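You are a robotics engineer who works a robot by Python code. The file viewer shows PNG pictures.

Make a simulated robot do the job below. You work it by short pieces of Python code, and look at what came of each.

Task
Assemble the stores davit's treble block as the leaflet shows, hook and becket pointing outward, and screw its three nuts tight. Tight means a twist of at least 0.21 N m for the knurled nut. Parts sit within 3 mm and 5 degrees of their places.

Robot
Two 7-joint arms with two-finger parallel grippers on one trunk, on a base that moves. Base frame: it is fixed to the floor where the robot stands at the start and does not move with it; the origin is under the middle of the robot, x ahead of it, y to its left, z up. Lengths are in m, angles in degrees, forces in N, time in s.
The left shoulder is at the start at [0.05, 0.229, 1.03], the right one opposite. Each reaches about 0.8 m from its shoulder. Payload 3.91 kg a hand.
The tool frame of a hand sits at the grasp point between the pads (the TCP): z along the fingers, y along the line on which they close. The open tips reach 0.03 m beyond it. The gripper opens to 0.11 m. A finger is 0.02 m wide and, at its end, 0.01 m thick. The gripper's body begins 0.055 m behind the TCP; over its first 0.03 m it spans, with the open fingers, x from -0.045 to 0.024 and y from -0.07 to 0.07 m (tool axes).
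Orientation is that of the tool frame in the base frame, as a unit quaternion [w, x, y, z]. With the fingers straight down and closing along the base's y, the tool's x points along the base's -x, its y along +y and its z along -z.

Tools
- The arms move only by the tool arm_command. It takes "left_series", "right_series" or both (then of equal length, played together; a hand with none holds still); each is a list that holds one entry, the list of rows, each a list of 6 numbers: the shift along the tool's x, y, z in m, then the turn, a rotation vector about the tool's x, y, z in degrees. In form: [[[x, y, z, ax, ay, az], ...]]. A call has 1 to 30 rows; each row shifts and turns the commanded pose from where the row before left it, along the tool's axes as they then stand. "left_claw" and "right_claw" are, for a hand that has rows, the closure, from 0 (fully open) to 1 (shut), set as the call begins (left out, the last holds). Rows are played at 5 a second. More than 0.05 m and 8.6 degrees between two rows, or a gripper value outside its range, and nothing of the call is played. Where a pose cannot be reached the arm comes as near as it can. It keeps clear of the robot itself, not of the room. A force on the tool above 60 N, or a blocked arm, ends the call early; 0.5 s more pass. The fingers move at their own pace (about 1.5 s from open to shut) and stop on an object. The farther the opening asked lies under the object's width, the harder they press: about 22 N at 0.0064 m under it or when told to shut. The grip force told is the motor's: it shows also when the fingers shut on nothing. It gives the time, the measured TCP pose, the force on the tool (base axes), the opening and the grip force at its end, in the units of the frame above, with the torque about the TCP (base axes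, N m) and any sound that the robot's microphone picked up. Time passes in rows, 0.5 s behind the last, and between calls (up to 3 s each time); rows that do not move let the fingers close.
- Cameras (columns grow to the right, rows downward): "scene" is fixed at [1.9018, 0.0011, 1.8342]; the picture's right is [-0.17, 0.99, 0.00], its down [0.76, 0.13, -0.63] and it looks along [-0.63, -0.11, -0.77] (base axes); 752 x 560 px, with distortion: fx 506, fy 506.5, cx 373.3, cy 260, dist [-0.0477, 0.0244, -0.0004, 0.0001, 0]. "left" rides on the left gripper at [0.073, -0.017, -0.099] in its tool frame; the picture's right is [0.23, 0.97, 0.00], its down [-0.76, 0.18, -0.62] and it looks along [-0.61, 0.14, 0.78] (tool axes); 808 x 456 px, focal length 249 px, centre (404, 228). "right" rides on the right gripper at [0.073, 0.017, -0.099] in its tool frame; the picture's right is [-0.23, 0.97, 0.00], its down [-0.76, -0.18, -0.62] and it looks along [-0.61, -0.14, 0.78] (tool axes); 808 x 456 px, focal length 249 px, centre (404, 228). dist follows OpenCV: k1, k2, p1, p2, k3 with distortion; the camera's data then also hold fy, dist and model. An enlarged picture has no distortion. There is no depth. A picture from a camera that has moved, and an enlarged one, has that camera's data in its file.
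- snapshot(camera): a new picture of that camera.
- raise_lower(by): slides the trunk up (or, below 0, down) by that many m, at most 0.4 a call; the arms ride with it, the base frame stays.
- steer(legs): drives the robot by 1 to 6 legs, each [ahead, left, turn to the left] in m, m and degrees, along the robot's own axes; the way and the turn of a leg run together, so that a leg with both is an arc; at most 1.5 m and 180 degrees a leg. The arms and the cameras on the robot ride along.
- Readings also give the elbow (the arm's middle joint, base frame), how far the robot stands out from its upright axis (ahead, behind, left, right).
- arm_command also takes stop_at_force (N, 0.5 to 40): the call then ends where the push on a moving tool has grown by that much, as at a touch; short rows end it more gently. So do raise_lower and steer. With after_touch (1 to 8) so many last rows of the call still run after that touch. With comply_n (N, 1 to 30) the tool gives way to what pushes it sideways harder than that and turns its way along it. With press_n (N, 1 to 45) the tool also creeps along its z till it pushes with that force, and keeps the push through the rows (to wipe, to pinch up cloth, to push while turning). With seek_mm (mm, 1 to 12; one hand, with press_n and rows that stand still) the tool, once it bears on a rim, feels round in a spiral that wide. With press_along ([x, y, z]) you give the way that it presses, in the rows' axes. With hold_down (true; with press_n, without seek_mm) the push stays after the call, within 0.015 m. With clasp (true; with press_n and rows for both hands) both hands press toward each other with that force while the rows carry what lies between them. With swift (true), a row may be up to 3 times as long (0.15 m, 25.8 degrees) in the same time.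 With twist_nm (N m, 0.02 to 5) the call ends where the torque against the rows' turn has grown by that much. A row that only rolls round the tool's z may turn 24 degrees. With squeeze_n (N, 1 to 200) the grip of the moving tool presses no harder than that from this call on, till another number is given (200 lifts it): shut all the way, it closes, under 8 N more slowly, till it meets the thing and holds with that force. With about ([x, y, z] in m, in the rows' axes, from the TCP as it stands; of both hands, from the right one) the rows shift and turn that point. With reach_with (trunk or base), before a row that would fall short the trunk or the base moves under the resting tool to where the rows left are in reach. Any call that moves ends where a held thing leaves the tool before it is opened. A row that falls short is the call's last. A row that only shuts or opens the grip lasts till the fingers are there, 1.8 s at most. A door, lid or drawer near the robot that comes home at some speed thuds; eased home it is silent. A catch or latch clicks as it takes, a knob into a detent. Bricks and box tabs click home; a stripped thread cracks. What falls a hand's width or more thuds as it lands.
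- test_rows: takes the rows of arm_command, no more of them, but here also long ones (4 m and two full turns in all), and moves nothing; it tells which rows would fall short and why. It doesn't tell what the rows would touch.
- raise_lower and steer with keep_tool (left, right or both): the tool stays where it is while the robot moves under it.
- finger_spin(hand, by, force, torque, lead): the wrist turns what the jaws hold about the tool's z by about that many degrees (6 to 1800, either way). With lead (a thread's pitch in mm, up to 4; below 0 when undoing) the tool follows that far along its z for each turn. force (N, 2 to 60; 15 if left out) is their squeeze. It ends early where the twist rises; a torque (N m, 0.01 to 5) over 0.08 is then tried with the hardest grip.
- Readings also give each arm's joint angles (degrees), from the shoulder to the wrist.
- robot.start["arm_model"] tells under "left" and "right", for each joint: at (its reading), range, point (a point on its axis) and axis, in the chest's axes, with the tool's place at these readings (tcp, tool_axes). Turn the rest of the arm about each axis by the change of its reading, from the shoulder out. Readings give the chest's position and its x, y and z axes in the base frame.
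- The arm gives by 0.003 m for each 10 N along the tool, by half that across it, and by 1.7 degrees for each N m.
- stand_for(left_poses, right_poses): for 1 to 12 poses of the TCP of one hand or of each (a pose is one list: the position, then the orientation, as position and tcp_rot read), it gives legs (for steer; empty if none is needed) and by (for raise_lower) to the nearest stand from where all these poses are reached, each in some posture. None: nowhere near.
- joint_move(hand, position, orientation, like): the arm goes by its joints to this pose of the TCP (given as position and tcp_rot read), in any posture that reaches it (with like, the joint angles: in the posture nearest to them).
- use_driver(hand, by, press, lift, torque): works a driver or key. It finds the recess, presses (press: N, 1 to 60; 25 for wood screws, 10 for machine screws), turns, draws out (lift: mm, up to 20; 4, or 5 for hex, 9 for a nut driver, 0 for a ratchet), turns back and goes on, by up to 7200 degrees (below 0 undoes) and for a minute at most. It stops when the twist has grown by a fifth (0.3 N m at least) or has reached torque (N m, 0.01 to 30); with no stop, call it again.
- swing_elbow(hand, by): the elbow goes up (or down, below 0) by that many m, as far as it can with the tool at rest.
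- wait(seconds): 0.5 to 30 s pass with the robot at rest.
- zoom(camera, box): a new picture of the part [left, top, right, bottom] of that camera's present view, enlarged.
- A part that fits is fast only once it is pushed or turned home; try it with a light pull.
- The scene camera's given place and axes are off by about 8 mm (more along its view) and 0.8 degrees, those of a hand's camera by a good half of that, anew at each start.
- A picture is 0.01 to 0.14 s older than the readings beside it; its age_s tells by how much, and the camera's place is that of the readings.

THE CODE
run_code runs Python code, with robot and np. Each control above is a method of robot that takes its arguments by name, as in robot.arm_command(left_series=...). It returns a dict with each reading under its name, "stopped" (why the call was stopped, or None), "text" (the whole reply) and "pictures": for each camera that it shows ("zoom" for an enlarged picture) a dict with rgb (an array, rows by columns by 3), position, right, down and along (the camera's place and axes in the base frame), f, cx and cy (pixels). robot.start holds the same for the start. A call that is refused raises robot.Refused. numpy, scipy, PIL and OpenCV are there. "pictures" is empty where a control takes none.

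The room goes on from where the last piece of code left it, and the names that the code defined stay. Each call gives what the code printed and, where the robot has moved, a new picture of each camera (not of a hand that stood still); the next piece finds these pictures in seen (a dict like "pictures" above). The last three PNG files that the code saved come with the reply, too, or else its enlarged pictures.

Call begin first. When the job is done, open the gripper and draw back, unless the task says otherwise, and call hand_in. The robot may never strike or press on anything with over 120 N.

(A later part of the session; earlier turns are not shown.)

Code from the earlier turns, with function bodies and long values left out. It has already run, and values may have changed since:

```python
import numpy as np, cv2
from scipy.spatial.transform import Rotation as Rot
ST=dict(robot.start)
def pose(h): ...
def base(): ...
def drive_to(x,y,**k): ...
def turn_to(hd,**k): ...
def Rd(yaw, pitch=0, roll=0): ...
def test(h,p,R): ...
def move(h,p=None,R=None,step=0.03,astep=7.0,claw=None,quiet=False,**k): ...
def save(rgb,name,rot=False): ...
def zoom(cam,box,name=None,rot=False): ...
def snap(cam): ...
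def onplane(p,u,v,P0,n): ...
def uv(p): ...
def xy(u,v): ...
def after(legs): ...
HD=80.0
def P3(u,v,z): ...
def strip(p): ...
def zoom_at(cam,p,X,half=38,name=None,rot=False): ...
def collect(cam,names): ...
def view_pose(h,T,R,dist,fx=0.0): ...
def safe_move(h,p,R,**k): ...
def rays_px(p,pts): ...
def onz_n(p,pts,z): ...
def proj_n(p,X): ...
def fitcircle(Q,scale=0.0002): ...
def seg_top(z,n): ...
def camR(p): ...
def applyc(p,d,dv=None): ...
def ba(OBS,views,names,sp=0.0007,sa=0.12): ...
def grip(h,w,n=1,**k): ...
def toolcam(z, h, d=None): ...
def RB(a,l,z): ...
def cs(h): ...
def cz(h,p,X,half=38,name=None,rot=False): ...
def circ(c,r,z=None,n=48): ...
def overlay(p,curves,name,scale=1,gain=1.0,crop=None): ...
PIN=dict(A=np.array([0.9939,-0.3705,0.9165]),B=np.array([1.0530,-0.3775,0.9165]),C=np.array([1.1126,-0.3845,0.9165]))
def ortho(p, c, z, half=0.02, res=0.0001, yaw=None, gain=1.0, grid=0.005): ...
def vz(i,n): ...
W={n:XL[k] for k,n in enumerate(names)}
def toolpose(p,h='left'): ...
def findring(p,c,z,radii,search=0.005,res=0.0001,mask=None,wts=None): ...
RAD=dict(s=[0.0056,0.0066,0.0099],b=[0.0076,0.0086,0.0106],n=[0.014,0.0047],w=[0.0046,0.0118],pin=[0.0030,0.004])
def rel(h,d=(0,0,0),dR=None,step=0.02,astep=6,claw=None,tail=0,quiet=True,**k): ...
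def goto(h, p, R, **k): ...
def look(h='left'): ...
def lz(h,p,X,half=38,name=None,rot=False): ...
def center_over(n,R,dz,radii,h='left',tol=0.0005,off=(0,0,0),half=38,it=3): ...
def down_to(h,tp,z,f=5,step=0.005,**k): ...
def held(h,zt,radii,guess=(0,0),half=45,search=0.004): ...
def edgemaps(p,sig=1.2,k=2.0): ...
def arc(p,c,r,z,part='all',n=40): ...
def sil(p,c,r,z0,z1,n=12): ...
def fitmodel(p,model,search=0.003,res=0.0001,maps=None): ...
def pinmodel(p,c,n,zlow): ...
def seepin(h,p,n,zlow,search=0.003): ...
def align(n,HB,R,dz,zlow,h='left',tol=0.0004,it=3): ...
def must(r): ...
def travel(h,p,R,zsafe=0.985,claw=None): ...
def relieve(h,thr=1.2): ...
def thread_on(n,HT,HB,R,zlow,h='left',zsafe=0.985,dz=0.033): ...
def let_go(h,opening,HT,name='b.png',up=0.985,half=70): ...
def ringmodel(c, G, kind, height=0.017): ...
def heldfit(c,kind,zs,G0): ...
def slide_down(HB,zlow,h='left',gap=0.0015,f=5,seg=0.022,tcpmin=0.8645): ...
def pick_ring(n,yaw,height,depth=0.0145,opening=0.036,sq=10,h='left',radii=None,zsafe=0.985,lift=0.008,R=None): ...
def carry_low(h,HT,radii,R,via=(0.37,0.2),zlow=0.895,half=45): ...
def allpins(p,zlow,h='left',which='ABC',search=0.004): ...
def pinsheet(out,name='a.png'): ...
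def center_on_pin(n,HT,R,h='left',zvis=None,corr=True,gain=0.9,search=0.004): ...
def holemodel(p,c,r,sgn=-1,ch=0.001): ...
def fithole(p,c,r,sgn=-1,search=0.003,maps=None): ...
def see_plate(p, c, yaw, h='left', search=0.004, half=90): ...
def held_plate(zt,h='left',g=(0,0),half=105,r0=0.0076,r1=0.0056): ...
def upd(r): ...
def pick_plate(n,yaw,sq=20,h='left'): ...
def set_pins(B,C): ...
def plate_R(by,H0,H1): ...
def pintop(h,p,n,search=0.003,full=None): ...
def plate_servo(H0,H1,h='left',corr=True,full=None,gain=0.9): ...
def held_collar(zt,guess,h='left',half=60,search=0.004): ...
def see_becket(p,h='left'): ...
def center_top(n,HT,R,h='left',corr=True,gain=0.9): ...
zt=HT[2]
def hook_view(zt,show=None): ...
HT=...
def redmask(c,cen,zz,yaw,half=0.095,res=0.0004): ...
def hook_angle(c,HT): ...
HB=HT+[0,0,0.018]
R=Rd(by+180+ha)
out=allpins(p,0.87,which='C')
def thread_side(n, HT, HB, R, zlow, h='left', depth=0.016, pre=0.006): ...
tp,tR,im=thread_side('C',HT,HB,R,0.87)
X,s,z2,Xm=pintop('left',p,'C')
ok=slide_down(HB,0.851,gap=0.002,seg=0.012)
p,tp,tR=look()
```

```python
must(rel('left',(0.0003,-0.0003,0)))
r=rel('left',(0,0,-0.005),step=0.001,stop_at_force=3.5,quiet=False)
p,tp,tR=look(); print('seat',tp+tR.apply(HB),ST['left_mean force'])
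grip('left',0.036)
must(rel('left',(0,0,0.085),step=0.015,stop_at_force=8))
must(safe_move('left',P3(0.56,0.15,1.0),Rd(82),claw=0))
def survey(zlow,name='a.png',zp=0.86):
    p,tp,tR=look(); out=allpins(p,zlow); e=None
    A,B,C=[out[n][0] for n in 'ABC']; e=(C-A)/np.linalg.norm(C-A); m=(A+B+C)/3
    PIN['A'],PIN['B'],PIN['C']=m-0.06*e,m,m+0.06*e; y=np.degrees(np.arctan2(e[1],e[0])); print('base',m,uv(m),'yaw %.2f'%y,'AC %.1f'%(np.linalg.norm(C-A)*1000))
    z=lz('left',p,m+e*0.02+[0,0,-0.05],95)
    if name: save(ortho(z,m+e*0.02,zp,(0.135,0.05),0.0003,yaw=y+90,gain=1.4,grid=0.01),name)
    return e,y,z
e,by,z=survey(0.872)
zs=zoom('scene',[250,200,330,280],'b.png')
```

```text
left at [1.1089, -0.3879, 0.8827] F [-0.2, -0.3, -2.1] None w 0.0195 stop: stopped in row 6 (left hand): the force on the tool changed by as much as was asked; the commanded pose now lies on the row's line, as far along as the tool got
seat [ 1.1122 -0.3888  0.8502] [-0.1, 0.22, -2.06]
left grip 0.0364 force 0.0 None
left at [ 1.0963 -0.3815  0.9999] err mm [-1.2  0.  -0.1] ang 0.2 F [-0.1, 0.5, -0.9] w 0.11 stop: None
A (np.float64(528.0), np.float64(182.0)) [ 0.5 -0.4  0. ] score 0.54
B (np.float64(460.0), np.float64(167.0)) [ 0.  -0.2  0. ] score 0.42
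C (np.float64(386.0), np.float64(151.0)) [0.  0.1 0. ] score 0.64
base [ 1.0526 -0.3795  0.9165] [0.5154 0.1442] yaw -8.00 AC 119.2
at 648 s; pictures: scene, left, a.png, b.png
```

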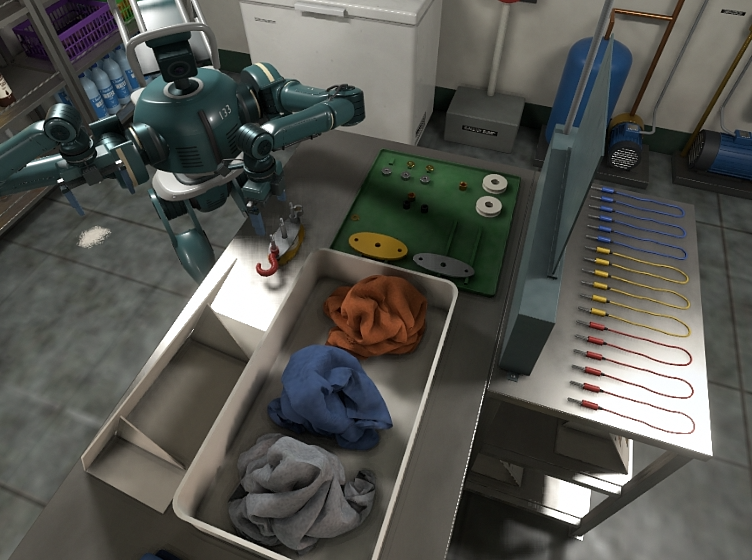

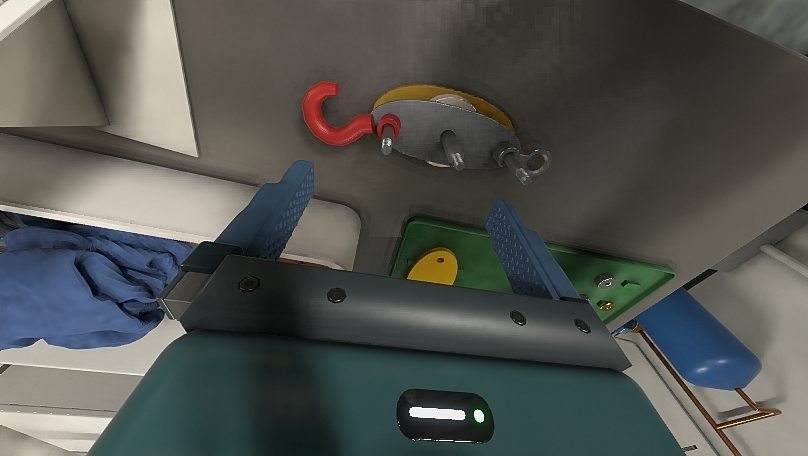

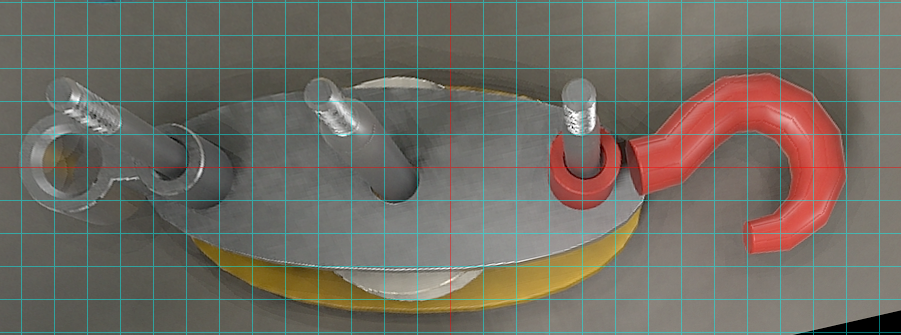

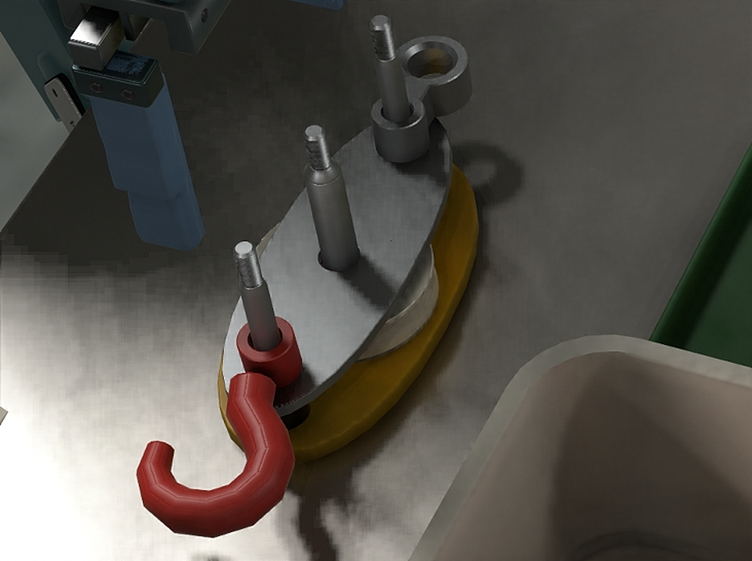

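```python
def pick_ring(n,yaw,height,depth=0.0155,opening=0.036,h='left',radii=None,zsafe=0.985,lift=0.008,half=45):
    R=Rd(yaw); radii=radii or RAD[n[0]]
    travel(h,W[n]+[0,0,0.055],R,zsafe,claw=1-opening/0.11)
    z,tp=center_over(n,R,0.045,radii,h,tol=0.0008,it=2,half=half)
    must(rel(h,(0,0,W[n][2]+0.034-tp[2]),step=0.005,stop_at_force=4))
    z,tp=center_over(n,R,0.034,radii,h,tol=0.0005,it=1,half=half)
    r=down_to(h,tp,W[n][2]+0.03-depth,f=3,step=0.002)
    if r['stopped']:
        if pose(h)[0][2]>0.857: must(r)
        rel(h,(0,0,0.0008))
    grip(h,0.0,n=6)
    p,tp0,tR0=look(h); zt=tp0[2]-W[n][2]
    H0,c=held(h,zt,radii,half=half+5)
    must(rel(h,(0,0,lift),step=0.004)); upd(robot.wait(seconds=1.5))
    HT,c=held(h,zt,radii,half=half+5); HB=HT+[0,0,height]; print('width',ST[h+'_grip_width'])
    im=overlay(c,[circ(HT,radii[0]),circ(HB,max(radii)+0.0004,HB[2]-.0005)],None,1,2.0,(230,30,590,420))
    if np.linalg.norm(HT-H0)>0.0008:
        save(im[::-1,::-1],'a.png'); raise Exception('moved in the fingers')
    return HT,HB,im[::-1,::-1]
W['b2'][2]=0.8415
HT,HB,im=pick_ring('b2',HD+90,0.018); save(im,'a.png')
```

```text
b2 [836.0262 -67.6012 841.5   ] score 0.69 d [ 1.8  0.  -9.2] ang 0.16
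b2 [836.6262 -67.5012 841.5   ] score 0.65 d [ 0.6 -0.1  0.7] ang 0.25
b2 [835.5262 -66.4012 841.5   ] score 0.64 d [ 0.1 -0.9 -0.9] ang 0.14
left at [0.8348, -0.0679, 0.8545] F [0.6, -0.5, -0.5] None w 0.0356 stop: None
left grip 0.0212 force 22.1 None
held [-0.1  -0.4  13.16] score 0.54
held [ 0.   -0.4  13.16] score 0.57
width 0.0212
at 664 s; pictures: scene, left, a.png
```

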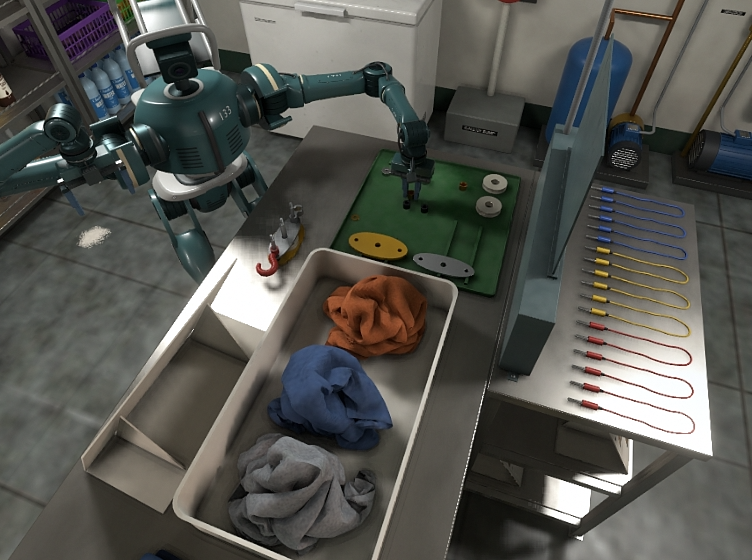

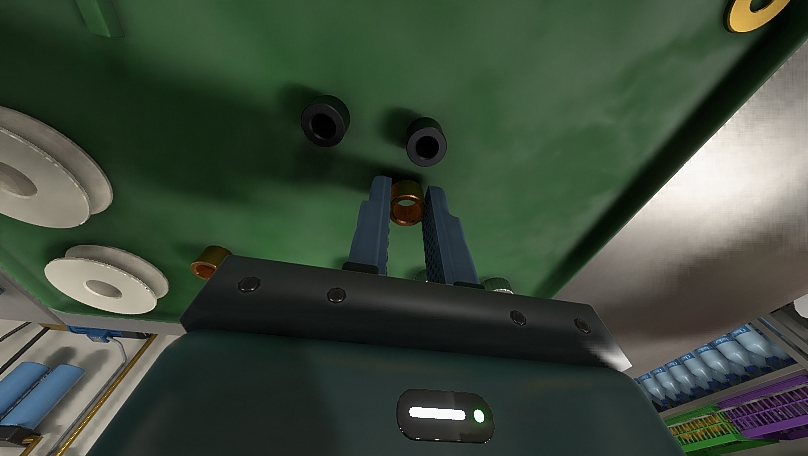

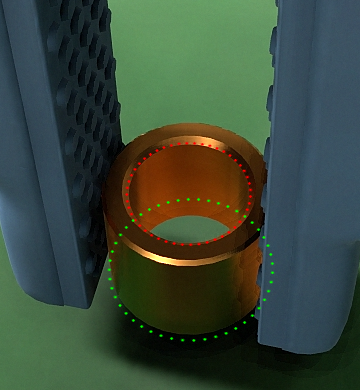

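```python
def regrip(h,dyaw,opening):
    grip(h,opening); must(rel(h,(0,0,0),Rot.from_euler('z',dyaw,degrees=True),astep=5)); grip(h,0.0,n=5); return ST[h+'_grip_width']
must(rel('left',(0,0,-0.0078),step=0.002))
w=regrip('left',-18,0.031)
```

```text
left grip 0.0309 force 0.1 None
left grip 0.0202 force 21.7 None
at 669 s; pictures: scene, left
```

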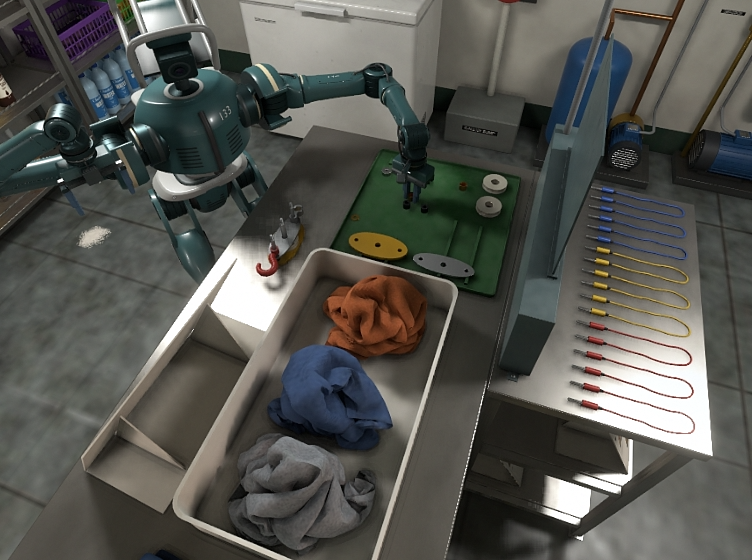

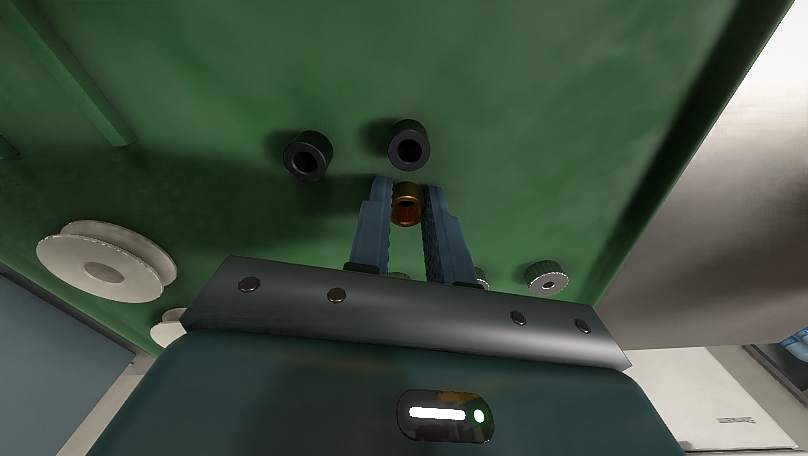

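```python
def finish_pick(n,height,radii,h='left',half=50,lift=0.008):
    p,tp0,tR0=look(h); zt=tp0[2]-W[n][2]
    H0,c=held(h,zt,radii,half=half)
    must(rel(h,(0,0,lift),step=0.004)); upd(robot.wait(seconds=1))
    HT,c=held(h,zt,radii,half=half)
    if np.linalg.norm(HT-H0)>0.0008: raise Exception('moved in the fingers')
    return HT,HT+[0,0,height]
def bring_beside(n,HT,HB,radii,R,h='left',side=0.065,near=0.026,zlow=0.892,via=None,half=50):
    nv=np.array([-e[1],e[0],0])
    p0,_=pose(h)
    if p0[2]<zlow: must(rel(h,(0,0,zlow-p0[2]),step=0.01))
    for q,Rq in (via or []): must(safe_move(h,q,Rq,step=0.015,astep=5,quiet=True))
    q=PIN[n]+nv*side; must(safe_move(h,[q[0],q[1],zlow],R,step=0.015,astep=5,quiet=True))
    H2,c=held(h,HT[2],radii,guess=HT[:2],half=half); print('width',ST[h+'_grip_width'])
    if np.linalg.norm(H2-HT)>0.0009: raise Exception('moved in the fingers')
    q=PIN[n]+nv*near-R.apply(HB)+[0,0,0.013]
    must(rel(h,(0,0,q[2]-pose(h)[0][2]),step=0.01))
    must(safe_move(h,q,R,step=0.008,quiet=True))
def set_down(HB,zlow,h='left',f=3):
    r=rel(h,(0,0,-0.005),step=0.001,stop_at_force=f,quiet=True)
    p,tp,tR=look(h); print('seat',tp+tR.apply(HB),'expected',zlow,ST[h+'_mean force'])
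HT,HB=finish_pick('b2',0.018,RAD['b'])
R=Rd(by+90)
bring_beside('B',HT,HB,RAD['b'],R,via=[(P3(0.40,0.28,0.892),Rd(100))])
tp,tR,im=thread_side('B',HT,HB,R,0.87,depth=0.018); save(im,'a.png')
if slide_down(HB,0.8505,gap=0.002,seg=0.016):
    set_down(HB,0.8505); let_go('left',0.034,HT)
```

```text
held [-1.5  -0.3  14.18] score 0.58
held [-1.4  -0.4  14.18] score 0.55
held [-1.4  -0.3  14.18] score 0.56
width 0.0202
B [ 0.7 -0.6  0. ] score 0.64
cross [ -2.3794 -24.9184  -4.7303]
left at [1.0533, -0.3805, 0.9309] F [0.0, 0.5, 0.5] None w 0.0202 stop: None
pin - bore [-0.55 -0.57  0.08] score 0.75 ang [0.09 0.18 0.  ] [0.14, -0.36, -0.42]
left at [1.0536, -0.3812, 0.9273] F [-1.0, -0.6, -0.5] None w 0.0202 stop: stopped in row 3 (left hand): the force on the tool changed by as much as was asked; the commanded pose now lies on the row's line, as far along as the tool got
bottom now 0.8955667297973751 want 0.8505
at 691 s; pictures: scene, left, a.png
```

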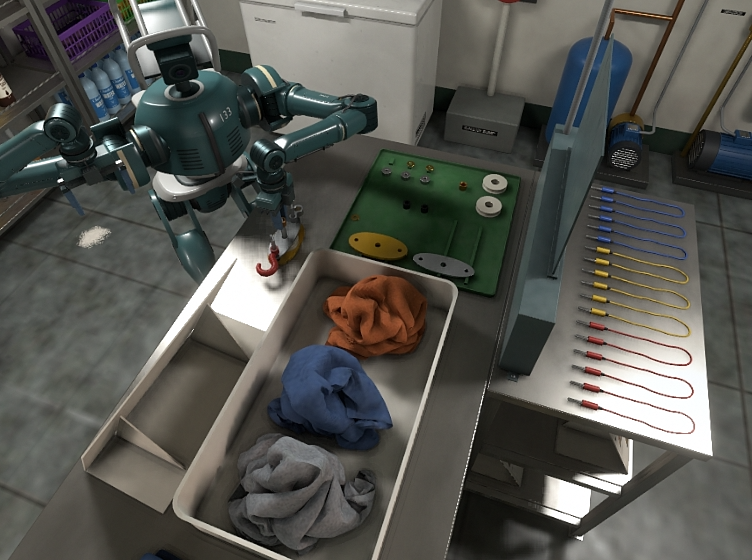

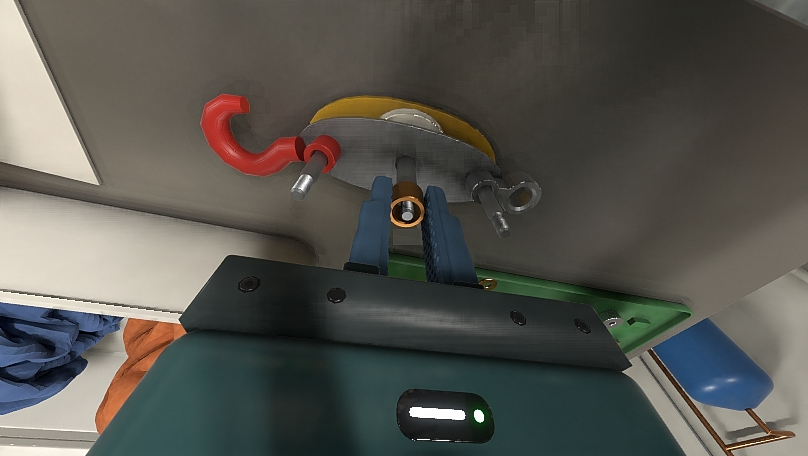

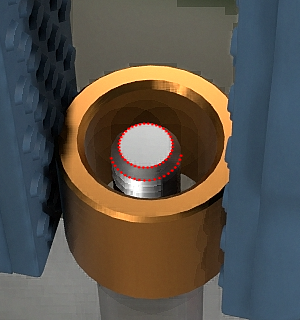

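```python
HT2,c=held('left',HT[2],RAD['b'],guess=HT[:2]); 
def slide_down(HB,zlow,h='left',gap=0.0015,f=5,seg=0.016,tcpmin=0.8645,step=0.003,tries=3):
    stops=0
    for i in range(14):
        p,tp,tR=look(h); zb=(tp+tR.apply(HB))[2]; rem=min(zb-(zlow+gap),tp[2]-tcpmin)
        if rem<0.0008: return True
        relieve(h)
        last=rem<seg*1.3
        r=rel(h,(0,0,-(rem if last else seg)),step=step,stop_at_force=f,tail=2,quiet=True)
        print('  z %.4f'%(r[h+'_position'][2]-(tp[2]-zb)),r.get(h+'_mean force'),r[h+'_grip_width'])
        if r['stopped']:
            stops+=1
            if stops>=tries or 'force' not in r['stopped']: return False
        elif last: return True
    return False
tp,tR,im=center_top('B',HT,R); save(im,'a.png')
if slide_down(HB,0.8505,gap=0.002,tries=2):
    set_down(HB,0.8505); let_go('left',0.034,HT)
```

```text
held [-1.3  -0.3  14.18] score 0.61
pin - bore [-0.77  0.76  2.98] score 0.68 ang [-0.25 -0.13 -0.09] [-2.85, -0.6, -0.23]
relieve [-0.81 -1.89  0.  ] [-0.1458 -0.3402  0.    ]
  z 0.8798 [0.19, -2.85, 0.85] 0.0202
relieve [ 0.29 -3.3   0.  ] [ 0.0522 -0.594   0.    ]
  z 0.8630 [0.24, 0.0, -0.33] 0.0202
  z 0.8524 [0.88, -2.35, 0.75] 0.0202
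left at [1.0512, -0.3817, 0.8828] F [-1.1, 0.2, -0.4] None w 0.0202 stop: stopped in row 5 (left hand): the force on the tool changed by as much as was asked; the commanded pose now lies on the row's line, as far along as the tool got
seat [ 1.0526 -0.3801  0.851 ] expected 0.8505 [0.25, 0.2, 0.15]
left grip 0.0343 force 0.0 None
at 707 s; pictures: scene, left, a.png, b.png
```

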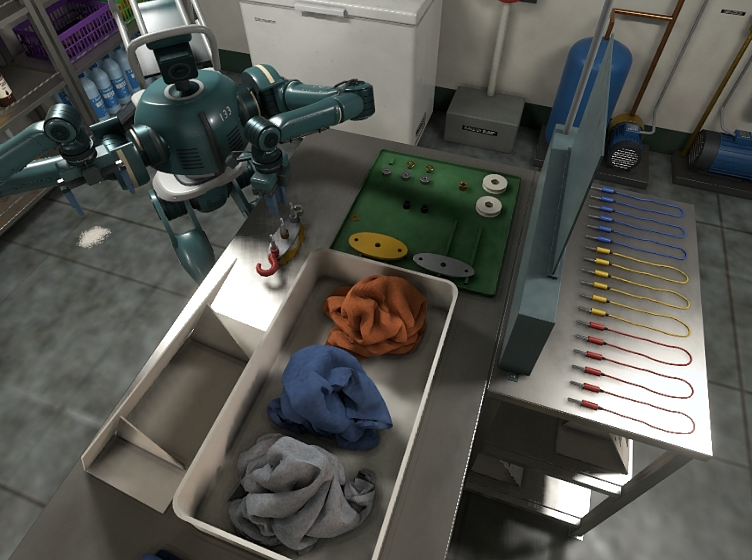

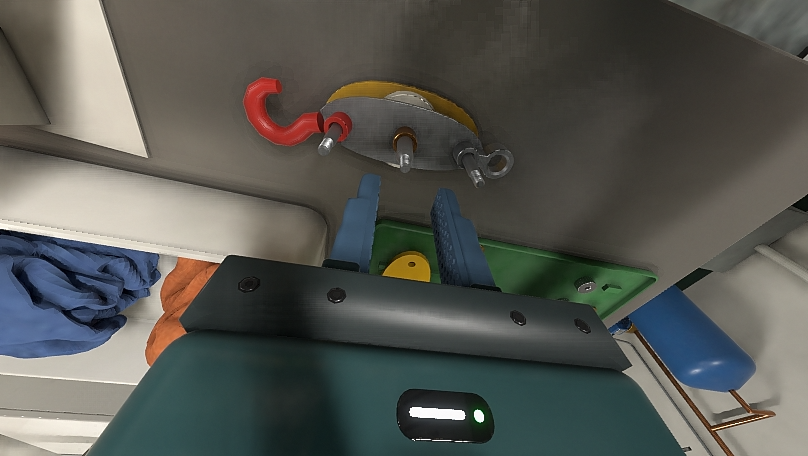

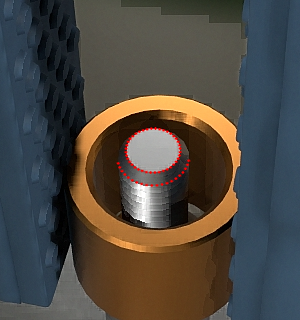

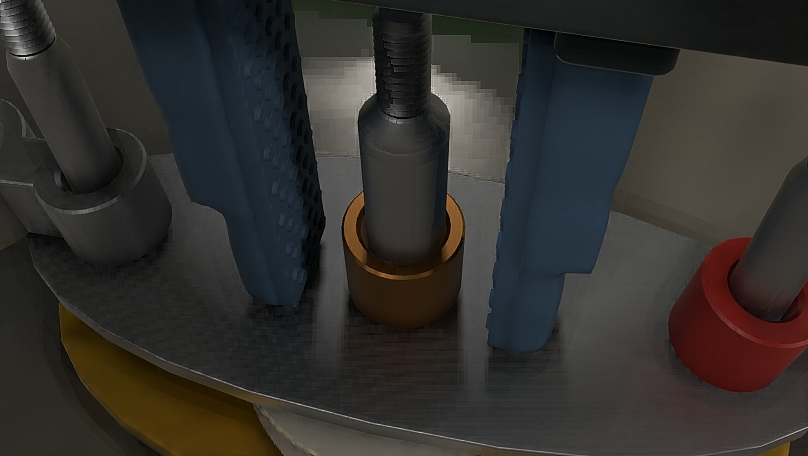

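```python
must(safe_move('left',P3(0.40,0.30,0.985),Rd(HD+45),claw=1-0.086/0.11))
must(safe_move('left',P3(0.24,0.50,0.93),Rd(HD+45)))
r=drive_to(*xy(0.26,-0.21),keep_tool='left')
r=turn_to(12,keep_tool='left'); print(uv(base()),uv(ST['left_position']),ST['left_joint angles'])
r=drive_to(*xy(0.255,-0.192),keep_tool='left'); print(uv(base()))
must(safe_move('left',P3(0.22,0.55,0.93),Rd(HD+45)))
p,tp,tR=look()
for n in ('h2','h3'): print(n,test('left',W[n]+[0,0,0.055],Rd(HD+45))[:200])
save(ortho(p,P3(0.2,0.68,0),0.82,(0.16,0.14),0.0005,grid=0.02),'a.png')
```

```text
left at [ 0.9671 -0.2094  0.9847] err mm [ 1.1 -3.4 -0.3] ang 0.3 F [0.4, -0.2, 0.8] w 0.0857 stop: None
left at [0.838  0.0234 0.9303] err mm [-5.2  4.7  0.3] ang 0.3 F [-0.4, -0.8, -0.4] w 0.0857 stop: None
drive [ 0.7379 -0.6832 45.4   ] None
turn [ 0.7428 -0.6861 11.8   ] None
[ 0.2635 -0.2116] [0.2332 0.5042] [103.2, 104.2, -81.3, 79.9, -97.5, 110.2, -92.6]
drive [ 0.742  -0.6762 12.    ] stopped in leg 1: the robot was blocked (the scanner: something stands in the base's way); the commanded pose is now the measured one
[ 0.261  -0.2019]
left at [0.8304 0.0721 0.9293] err mm [-1.8  0.7 -0.7] ang 0.5 F [0.7, 0.0, 0.9] w 0.0857 stop: None
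h2 every row is in reach
h3 every row is in reach
at 722 s; pictures: scene, right, left, a.png
```

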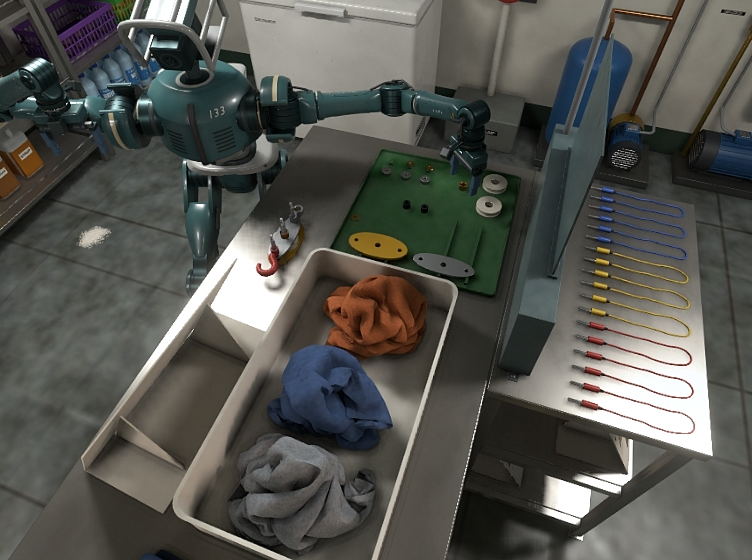

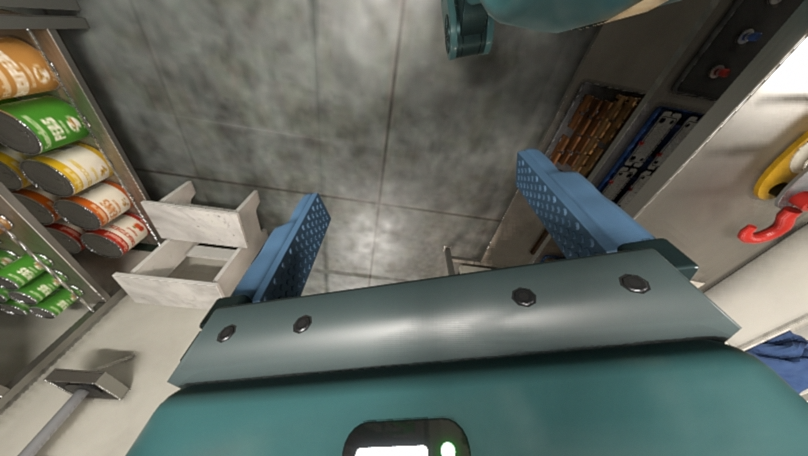

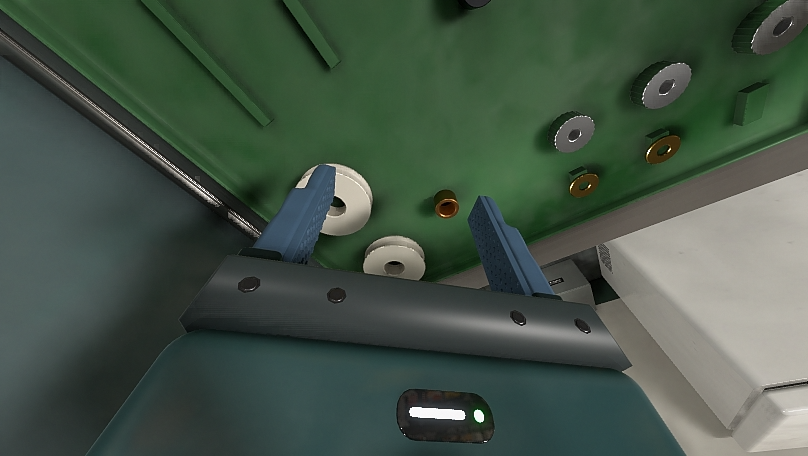

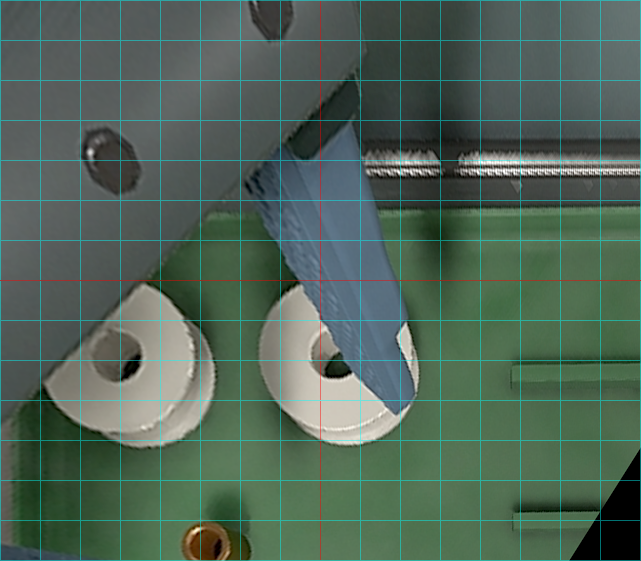

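```python
def pick_sheave(n,yaw,h='left'):
    R=Rd(yaw)
    must(safe_move(h,W[n]+[0,0,0.056],R,step=0.015,claw=1-0.084/0.11)); print(ST[h+'_joint angles'])
    z,tp=center_over(n,R,0.045,RAD['h'],tol=0.001,half=65,it=2)
    must(rel(h,(0,0,0.84+0.024-tp[2]),step=0.005,stop_at_force=4))
    z,tp=center_over(n,R,0.024,RAD['h'],half=75,it=1,tol=0.001)
    r=down_to(h,tp,0.851,f=3,step=0.001)
    if pose(h)[0][2]>0.857 or (r['stopped'] and 'force' not in r['stopped']): raise Exception('not down')
    rel(h,(0,0,0.0008))
    grip(h,0.0,n=6)
    return finish_pick(n,0.016,RAD['h'],half=80)
HT,HB=pick_sheave('h2',HD+45); print(ST['left_grip_width'],ST['left_joint angles'])
```

```text
left at [0.8434 0.1514 0.8949] err mm [ 2.5  0.3 -1.1] ang 0.5 F [-0.3, 0.0, 1.2] w 0.084 stop: None
[98.4, 80.4, -79.3, 26.1, -106.5, 99.8, -122.7]
h2 [841.3351 152.2293 840.    ] score 0.67 d [ -2.1   1.  -10.1] ang 0.20
h2 [841.7351 152.0293 840.    ] score 0.64 d [ 0.5  0.1 -0.8] ang 0.52
h2 [841.1351 151.9293 840.    ] score 0.69 d [ 0.1  0.1 -0.7] ang 0.24
left at [0.8407, 0.152, 0.8543] F [0.3, -0.5, 0.4] None w 0.084 stop: stopped in row 14 (left hand): the force on the tool changed by as much as was asked; the commanded pose now lies on the row's line, as far along as the tool got
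left grip 0.0672 force 22.2 None
held [ 0.   -0.2  14.06] score 0.62
held [ 0.   -0.2  14.06] score 0.62
0.0672 [90.0, 82.1, -79.8, 27.8, -99.1, 94.9, -121.8]
at 736 s; pictures: scene, left, 1329_zoom.png, 1337_zoom.png, 1342_zoom.png
```

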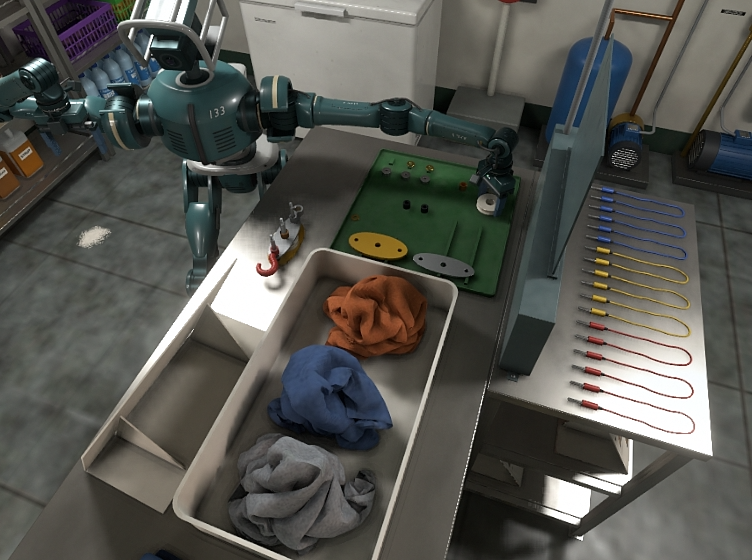

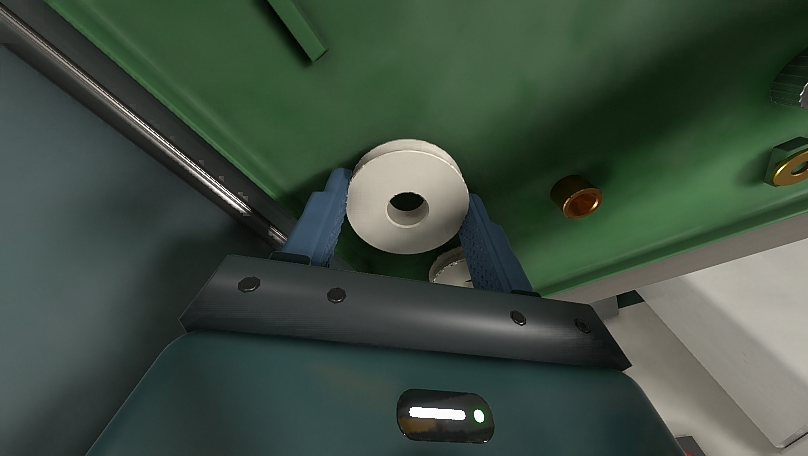

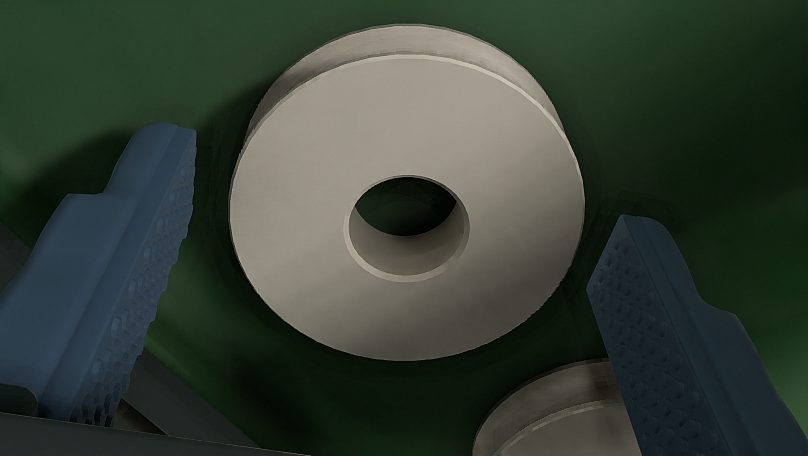

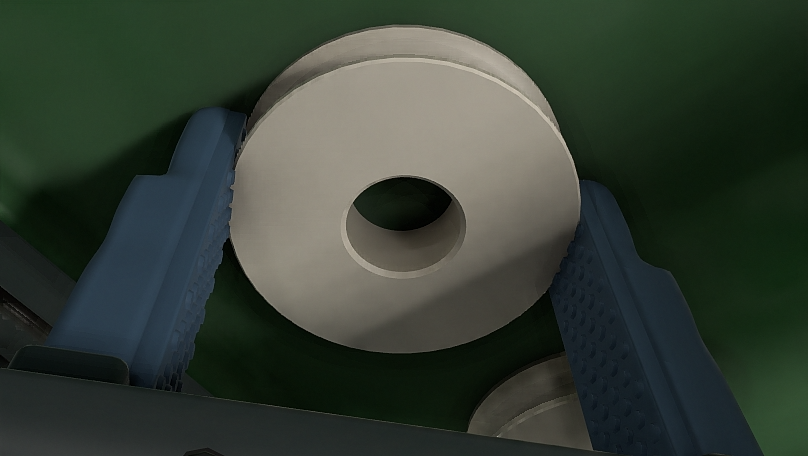

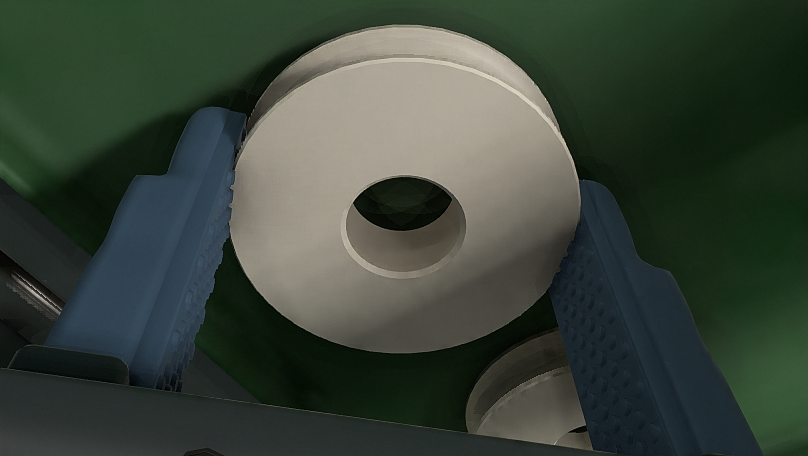

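```python
def place_sheave(HT,HB,zlow,via,h='left'):
    R=Rd(by+155)
    bring_beside('B',HT,HB,RAD['h'],R,side=0.085,near=0.0,via=via,half=80)
    p,tp,tR=look(h); out=allpins(p,zlow+0.02,which='C'); X,s=out['C'][:2]
    if s<0.4: raise Exception('weak fit')
    sh=X-PIN['C']
    for n in 'ABC': PIN[n]=PIN[n]+sh
    d=PIN['B']-(tp+R.apply(HB)); print('d',d*1000); must(rel(h,(d[0],d[1],0),R*tR.inv()))
    must(rel(h,(0,0,PIN['B'][2]-0.006-(tp+tR.apply(HT))[2]),step=0.004,stop_at_force=3))
    tp,tR,im=center_top('B',HT,R,h)
    zb=(tp+tR.apply(HB))[2]
    if zb>zlow+0.018+0.005:
        must(rel(h,(0,0,zlow+0.018+0.003-zb),step=0.004,stop_at_force=3))
    tp,tR,z,Xm=center_on_pin('B',HT,R,h)
    return R
R=place_sheave(HT,HB,0.851,[(P3(0.26,0.52,0.892),Rd(HD+45)),(P3(0.40,0.36,0.892),Rd(140))])
ok=slide_down(HB,0.851,gap=0.002,f=4,step=0.0015,seg=0.011,tries=2); print(ok)
p,tp,tR=look(); z=lz('left',p,tp+tR.apply(HT),80,'a.png',True)
```

```text
held [ 1.   -0.8  14.06] score 0.41
width 0.0672
Traceback (most recent call last):
  File "code98", line 17, in <module>
    R=place_sheave(HT,HB,0.851,[(P3(0.26,0.52,0.892),Rd(HD+45)),(P3(0.40,0.36,0.892),Rd(140))])
  File "code98", line 4, in place_sheave
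    bring_beside('B',HT,HB,RAD['h'],R,side=0.085,near=0.0,via=via,half=80)
    ~~~~~~~~~~~~^^^^^^^^^^^^^^^^^^^^^^^^^^^^^^^^^^^^^^^^^^^^^^^^^^^^^^^^^^
  File "code94", line 16, in bring_beside
    if np.linalg.norm(H2-HT)>0.0009: raise Exception('moved in the fingers')
                                     ^^^^^^^^^^^^^^^^^^^^^^^^^^^^^^^^^^^^^^^
Exception: moved in the fingers
at 747 s; pictures: scene, left, 1353_zoom.png
```

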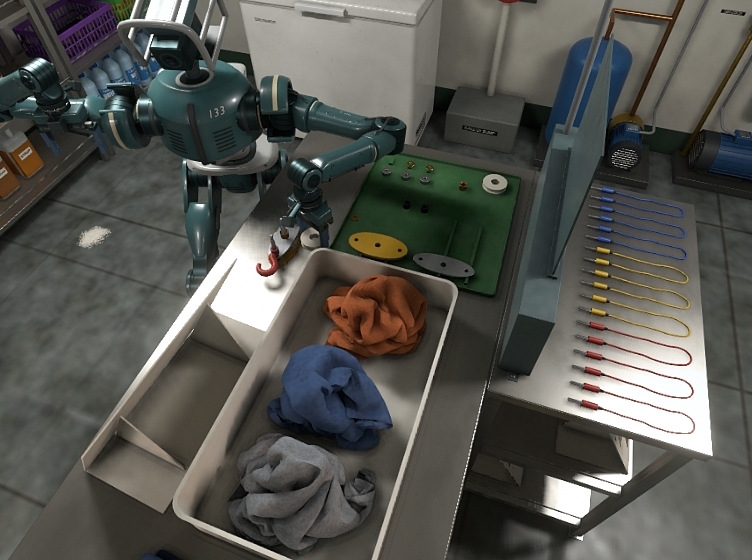

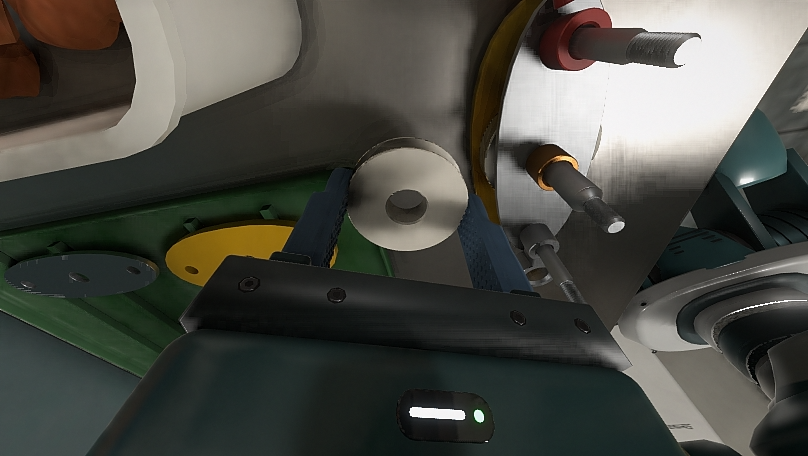

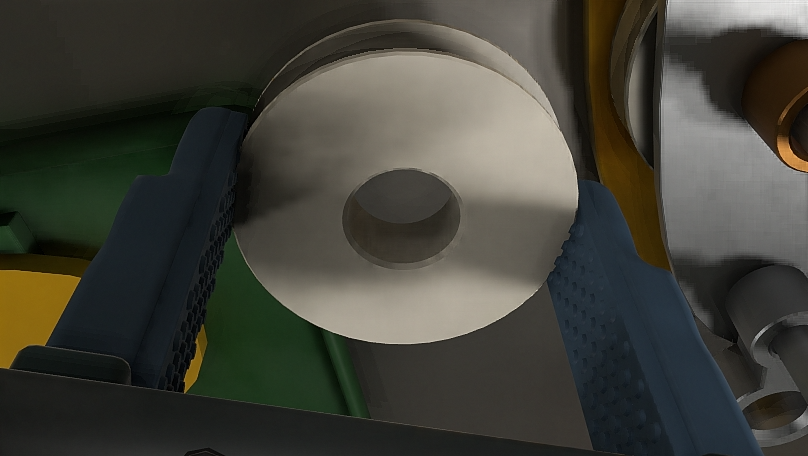

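```python
HT2,c=held('left',HT[2],RAD['h'],half=80)
def sheave_fit(c,G0,zs):
    mp=edgemaps(c); o=np.array(c['position']); best=None
    for zt_ in zs:
        G=o+(np.array(G0)-o)*(zt_-o[2])/(G0[2]-o[2])
        m=[arc(c,G,.0125,G[2],'all',50),arc(c,G,.0343,G[2],'near',50),arc(c,G,.0345,G[2]+.0003,'far',60)]
        d,s,Xm=fitmodel(c,m,0.0012,0.0001,mp); print(((G+d)*1000).round(1),round(s,2),end='; ')
        if best is None or s>best[0]: best=(s,G+d,Xm)
    s,G,Xm=best
    d,s2,Xb=fitmodel(c,[arc(c,G,.0115,G[2]+.015,'far',40)],0.003,0.0001,mp); print('\nbest',G*1000,'bore bottom offset',d*1000,s2)
    return G,d,[Xm,Xb]
G,d,cv=sheave_fit(c,HT2,np.arange(0.013,0.021,0.001)); overlay(c,cv,'a.png')
```

```text
held [ 2.   -0.2  14.06] score 0.42
[ 3.  -0.5 13. ] 0.47; [ 2.1 -0.5 14. ] 0.51; [ 1.  -0.6 15. ] 0.64; [ 0.3 -0.5 16. ] 0.71; [-0.4 -0.1 17. ] 0.71; [-1.   0.1 18. ] 0.67; [-2.1  0.2 19. ] 0.58; [-3.   0.3 20. ] 0.55; [-3.6  0.2 21. ] 0.49; 
best [ 0.3355 -0.4589 16.    ] bore bottom offset [ 0.8 -0.1  0. ] 0.5019083323289675
at 747 s; pictures: scene, a.png
```

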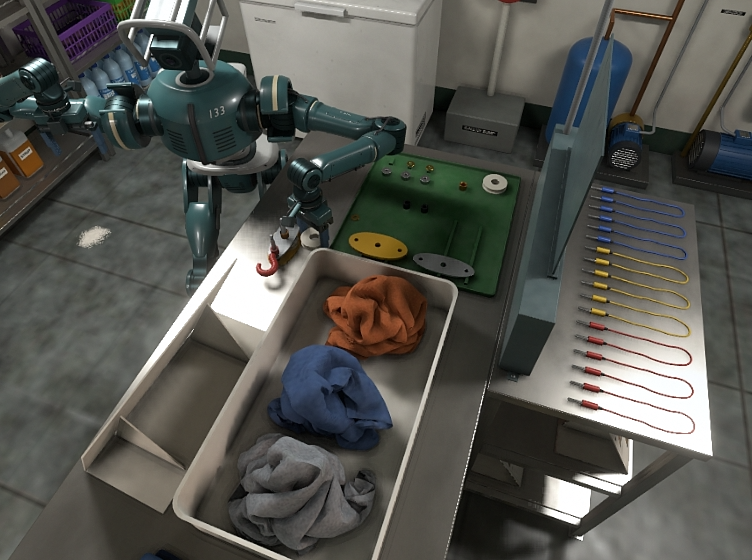

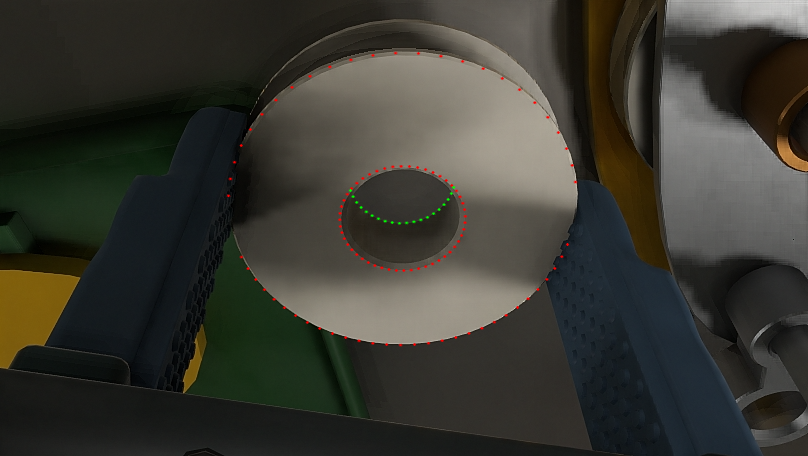

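```python
HT=np.array([0.0,-0.0003,0.0165]); HB=HT+[0,0,0.016]
R=place_sheave(HT,HB,0.851,[])
ok=slide_down(HB,0.851,gap=0.002,f=4,step=0.0015,seg=0.011,tries=2); print(ok)
p,tp,tR=look(); z=lz('left',p,tp+tR.apply(HT),80,'a.png',True)
```

```text
held [ 0.2 -0.4 16.5] score 0.53
width 0.0672
C (np.float64(385.0), np.float64(80.0)) [-1.4  0.   0. ] score 0.69
d [ -0.7309  -1.4604 -12.657 ]
pin - bore [-0.49 -0.3   6.  ] score 0.68 ang [ 0.4  -0.34 -0.47] [0.35, -0.3, -0.52]
pin - bore [ 0.53  0.44 29.07] score 0.71 ang [-0.17 -0.08  0.05] [-0.02, 0.06, -0.5]
  z 0.8608 [0.04, -0.04, -0.43] 0.0672
  z 0.8510 [0.22, -0.08, -0.29] 0.0672
True
at 765 s; pictures: scene, left, a.png
```

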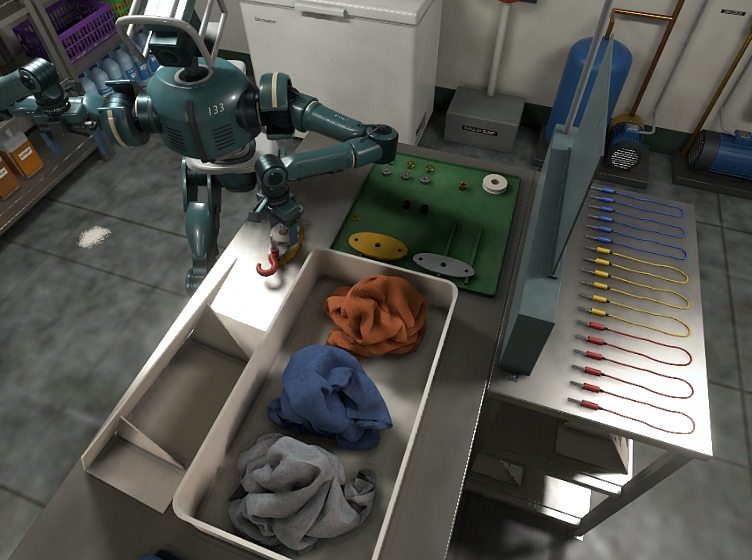

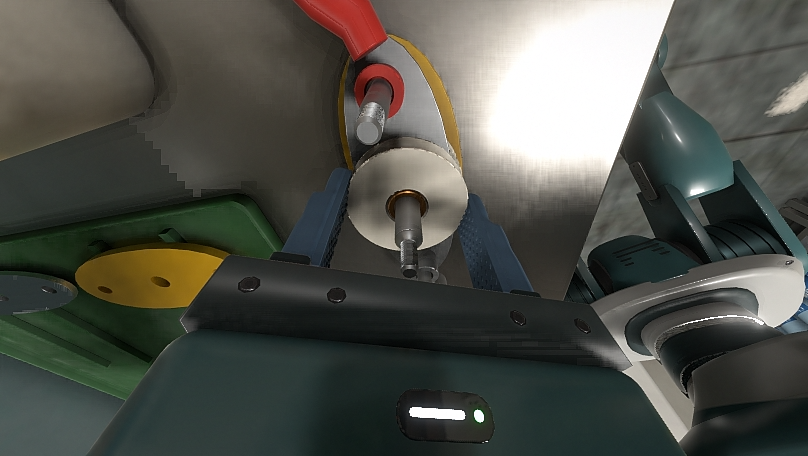

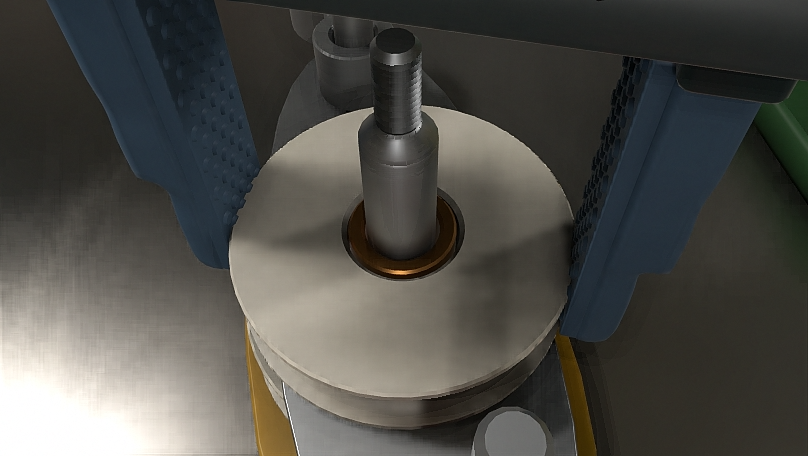

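```python
z=let_go('left',0.084,HT,'a.png',half=80,up=0.97)
must(safe_move('left',P3(0.44,0.35,0.97),Rd(110)))
must(safe_move('left',P3(0.44,0.50,0.93),Rd(HD)))
r=drive_to(*xy(0.315,-0.204),keep_tool='left'); print(uv(base()))
W['g2'][2]=0.836
must(safe_move('left',W['g2']+[0,0,0.058],Rd(HD),claw=1-0.08/0.11)); print(ST['left_joint angles'])
p,tp,tR=look(); X,yg,z=see_plate(p,W['g2'],80.3); W['g2']=X; print(uv(X))
z=lz('left',p,X,105)
save(ortho(z,X,0.832,(0.06,0.085),0.00025,yaw=80,gain=1.6),'b.png')
```

```text
left grip 0.084 force 0.0 None
left at [ 1.0133 -0.1612  0.9678] err mm [-0.8  2.5 -2.2] ang 0.2 F [0.1, -0.2, -0.3] w 0.084 stop: None
left at [ 1.0408 -0.0167  0.9292] err mm [ 0.7 -0.7 -0.8] ang 0.3 F [-0.3, 0.1, 0.0] w 0.084 stop: None
drive [ 0.7936 -0.6879 12.4   ] None
[ 0.3139 -0.2045]
left at [1.0736 0.0373 0.8932] err mm [ 1.5 -1.  -0.8] ang 0.2 F [-0.3, -0.2, 0.2] w 0.0802 stop: None
[87.6, 72.9, -73.7, 51.7, -99.3, 100.6, -134.2]
plate [1073.7   41.8  836. ] yaw 80.18 dist 60.43 scores 0.75 0.74
[0.463  0.5627]
at 777 s; pictures: scene, right, left, a.png, b.png
```

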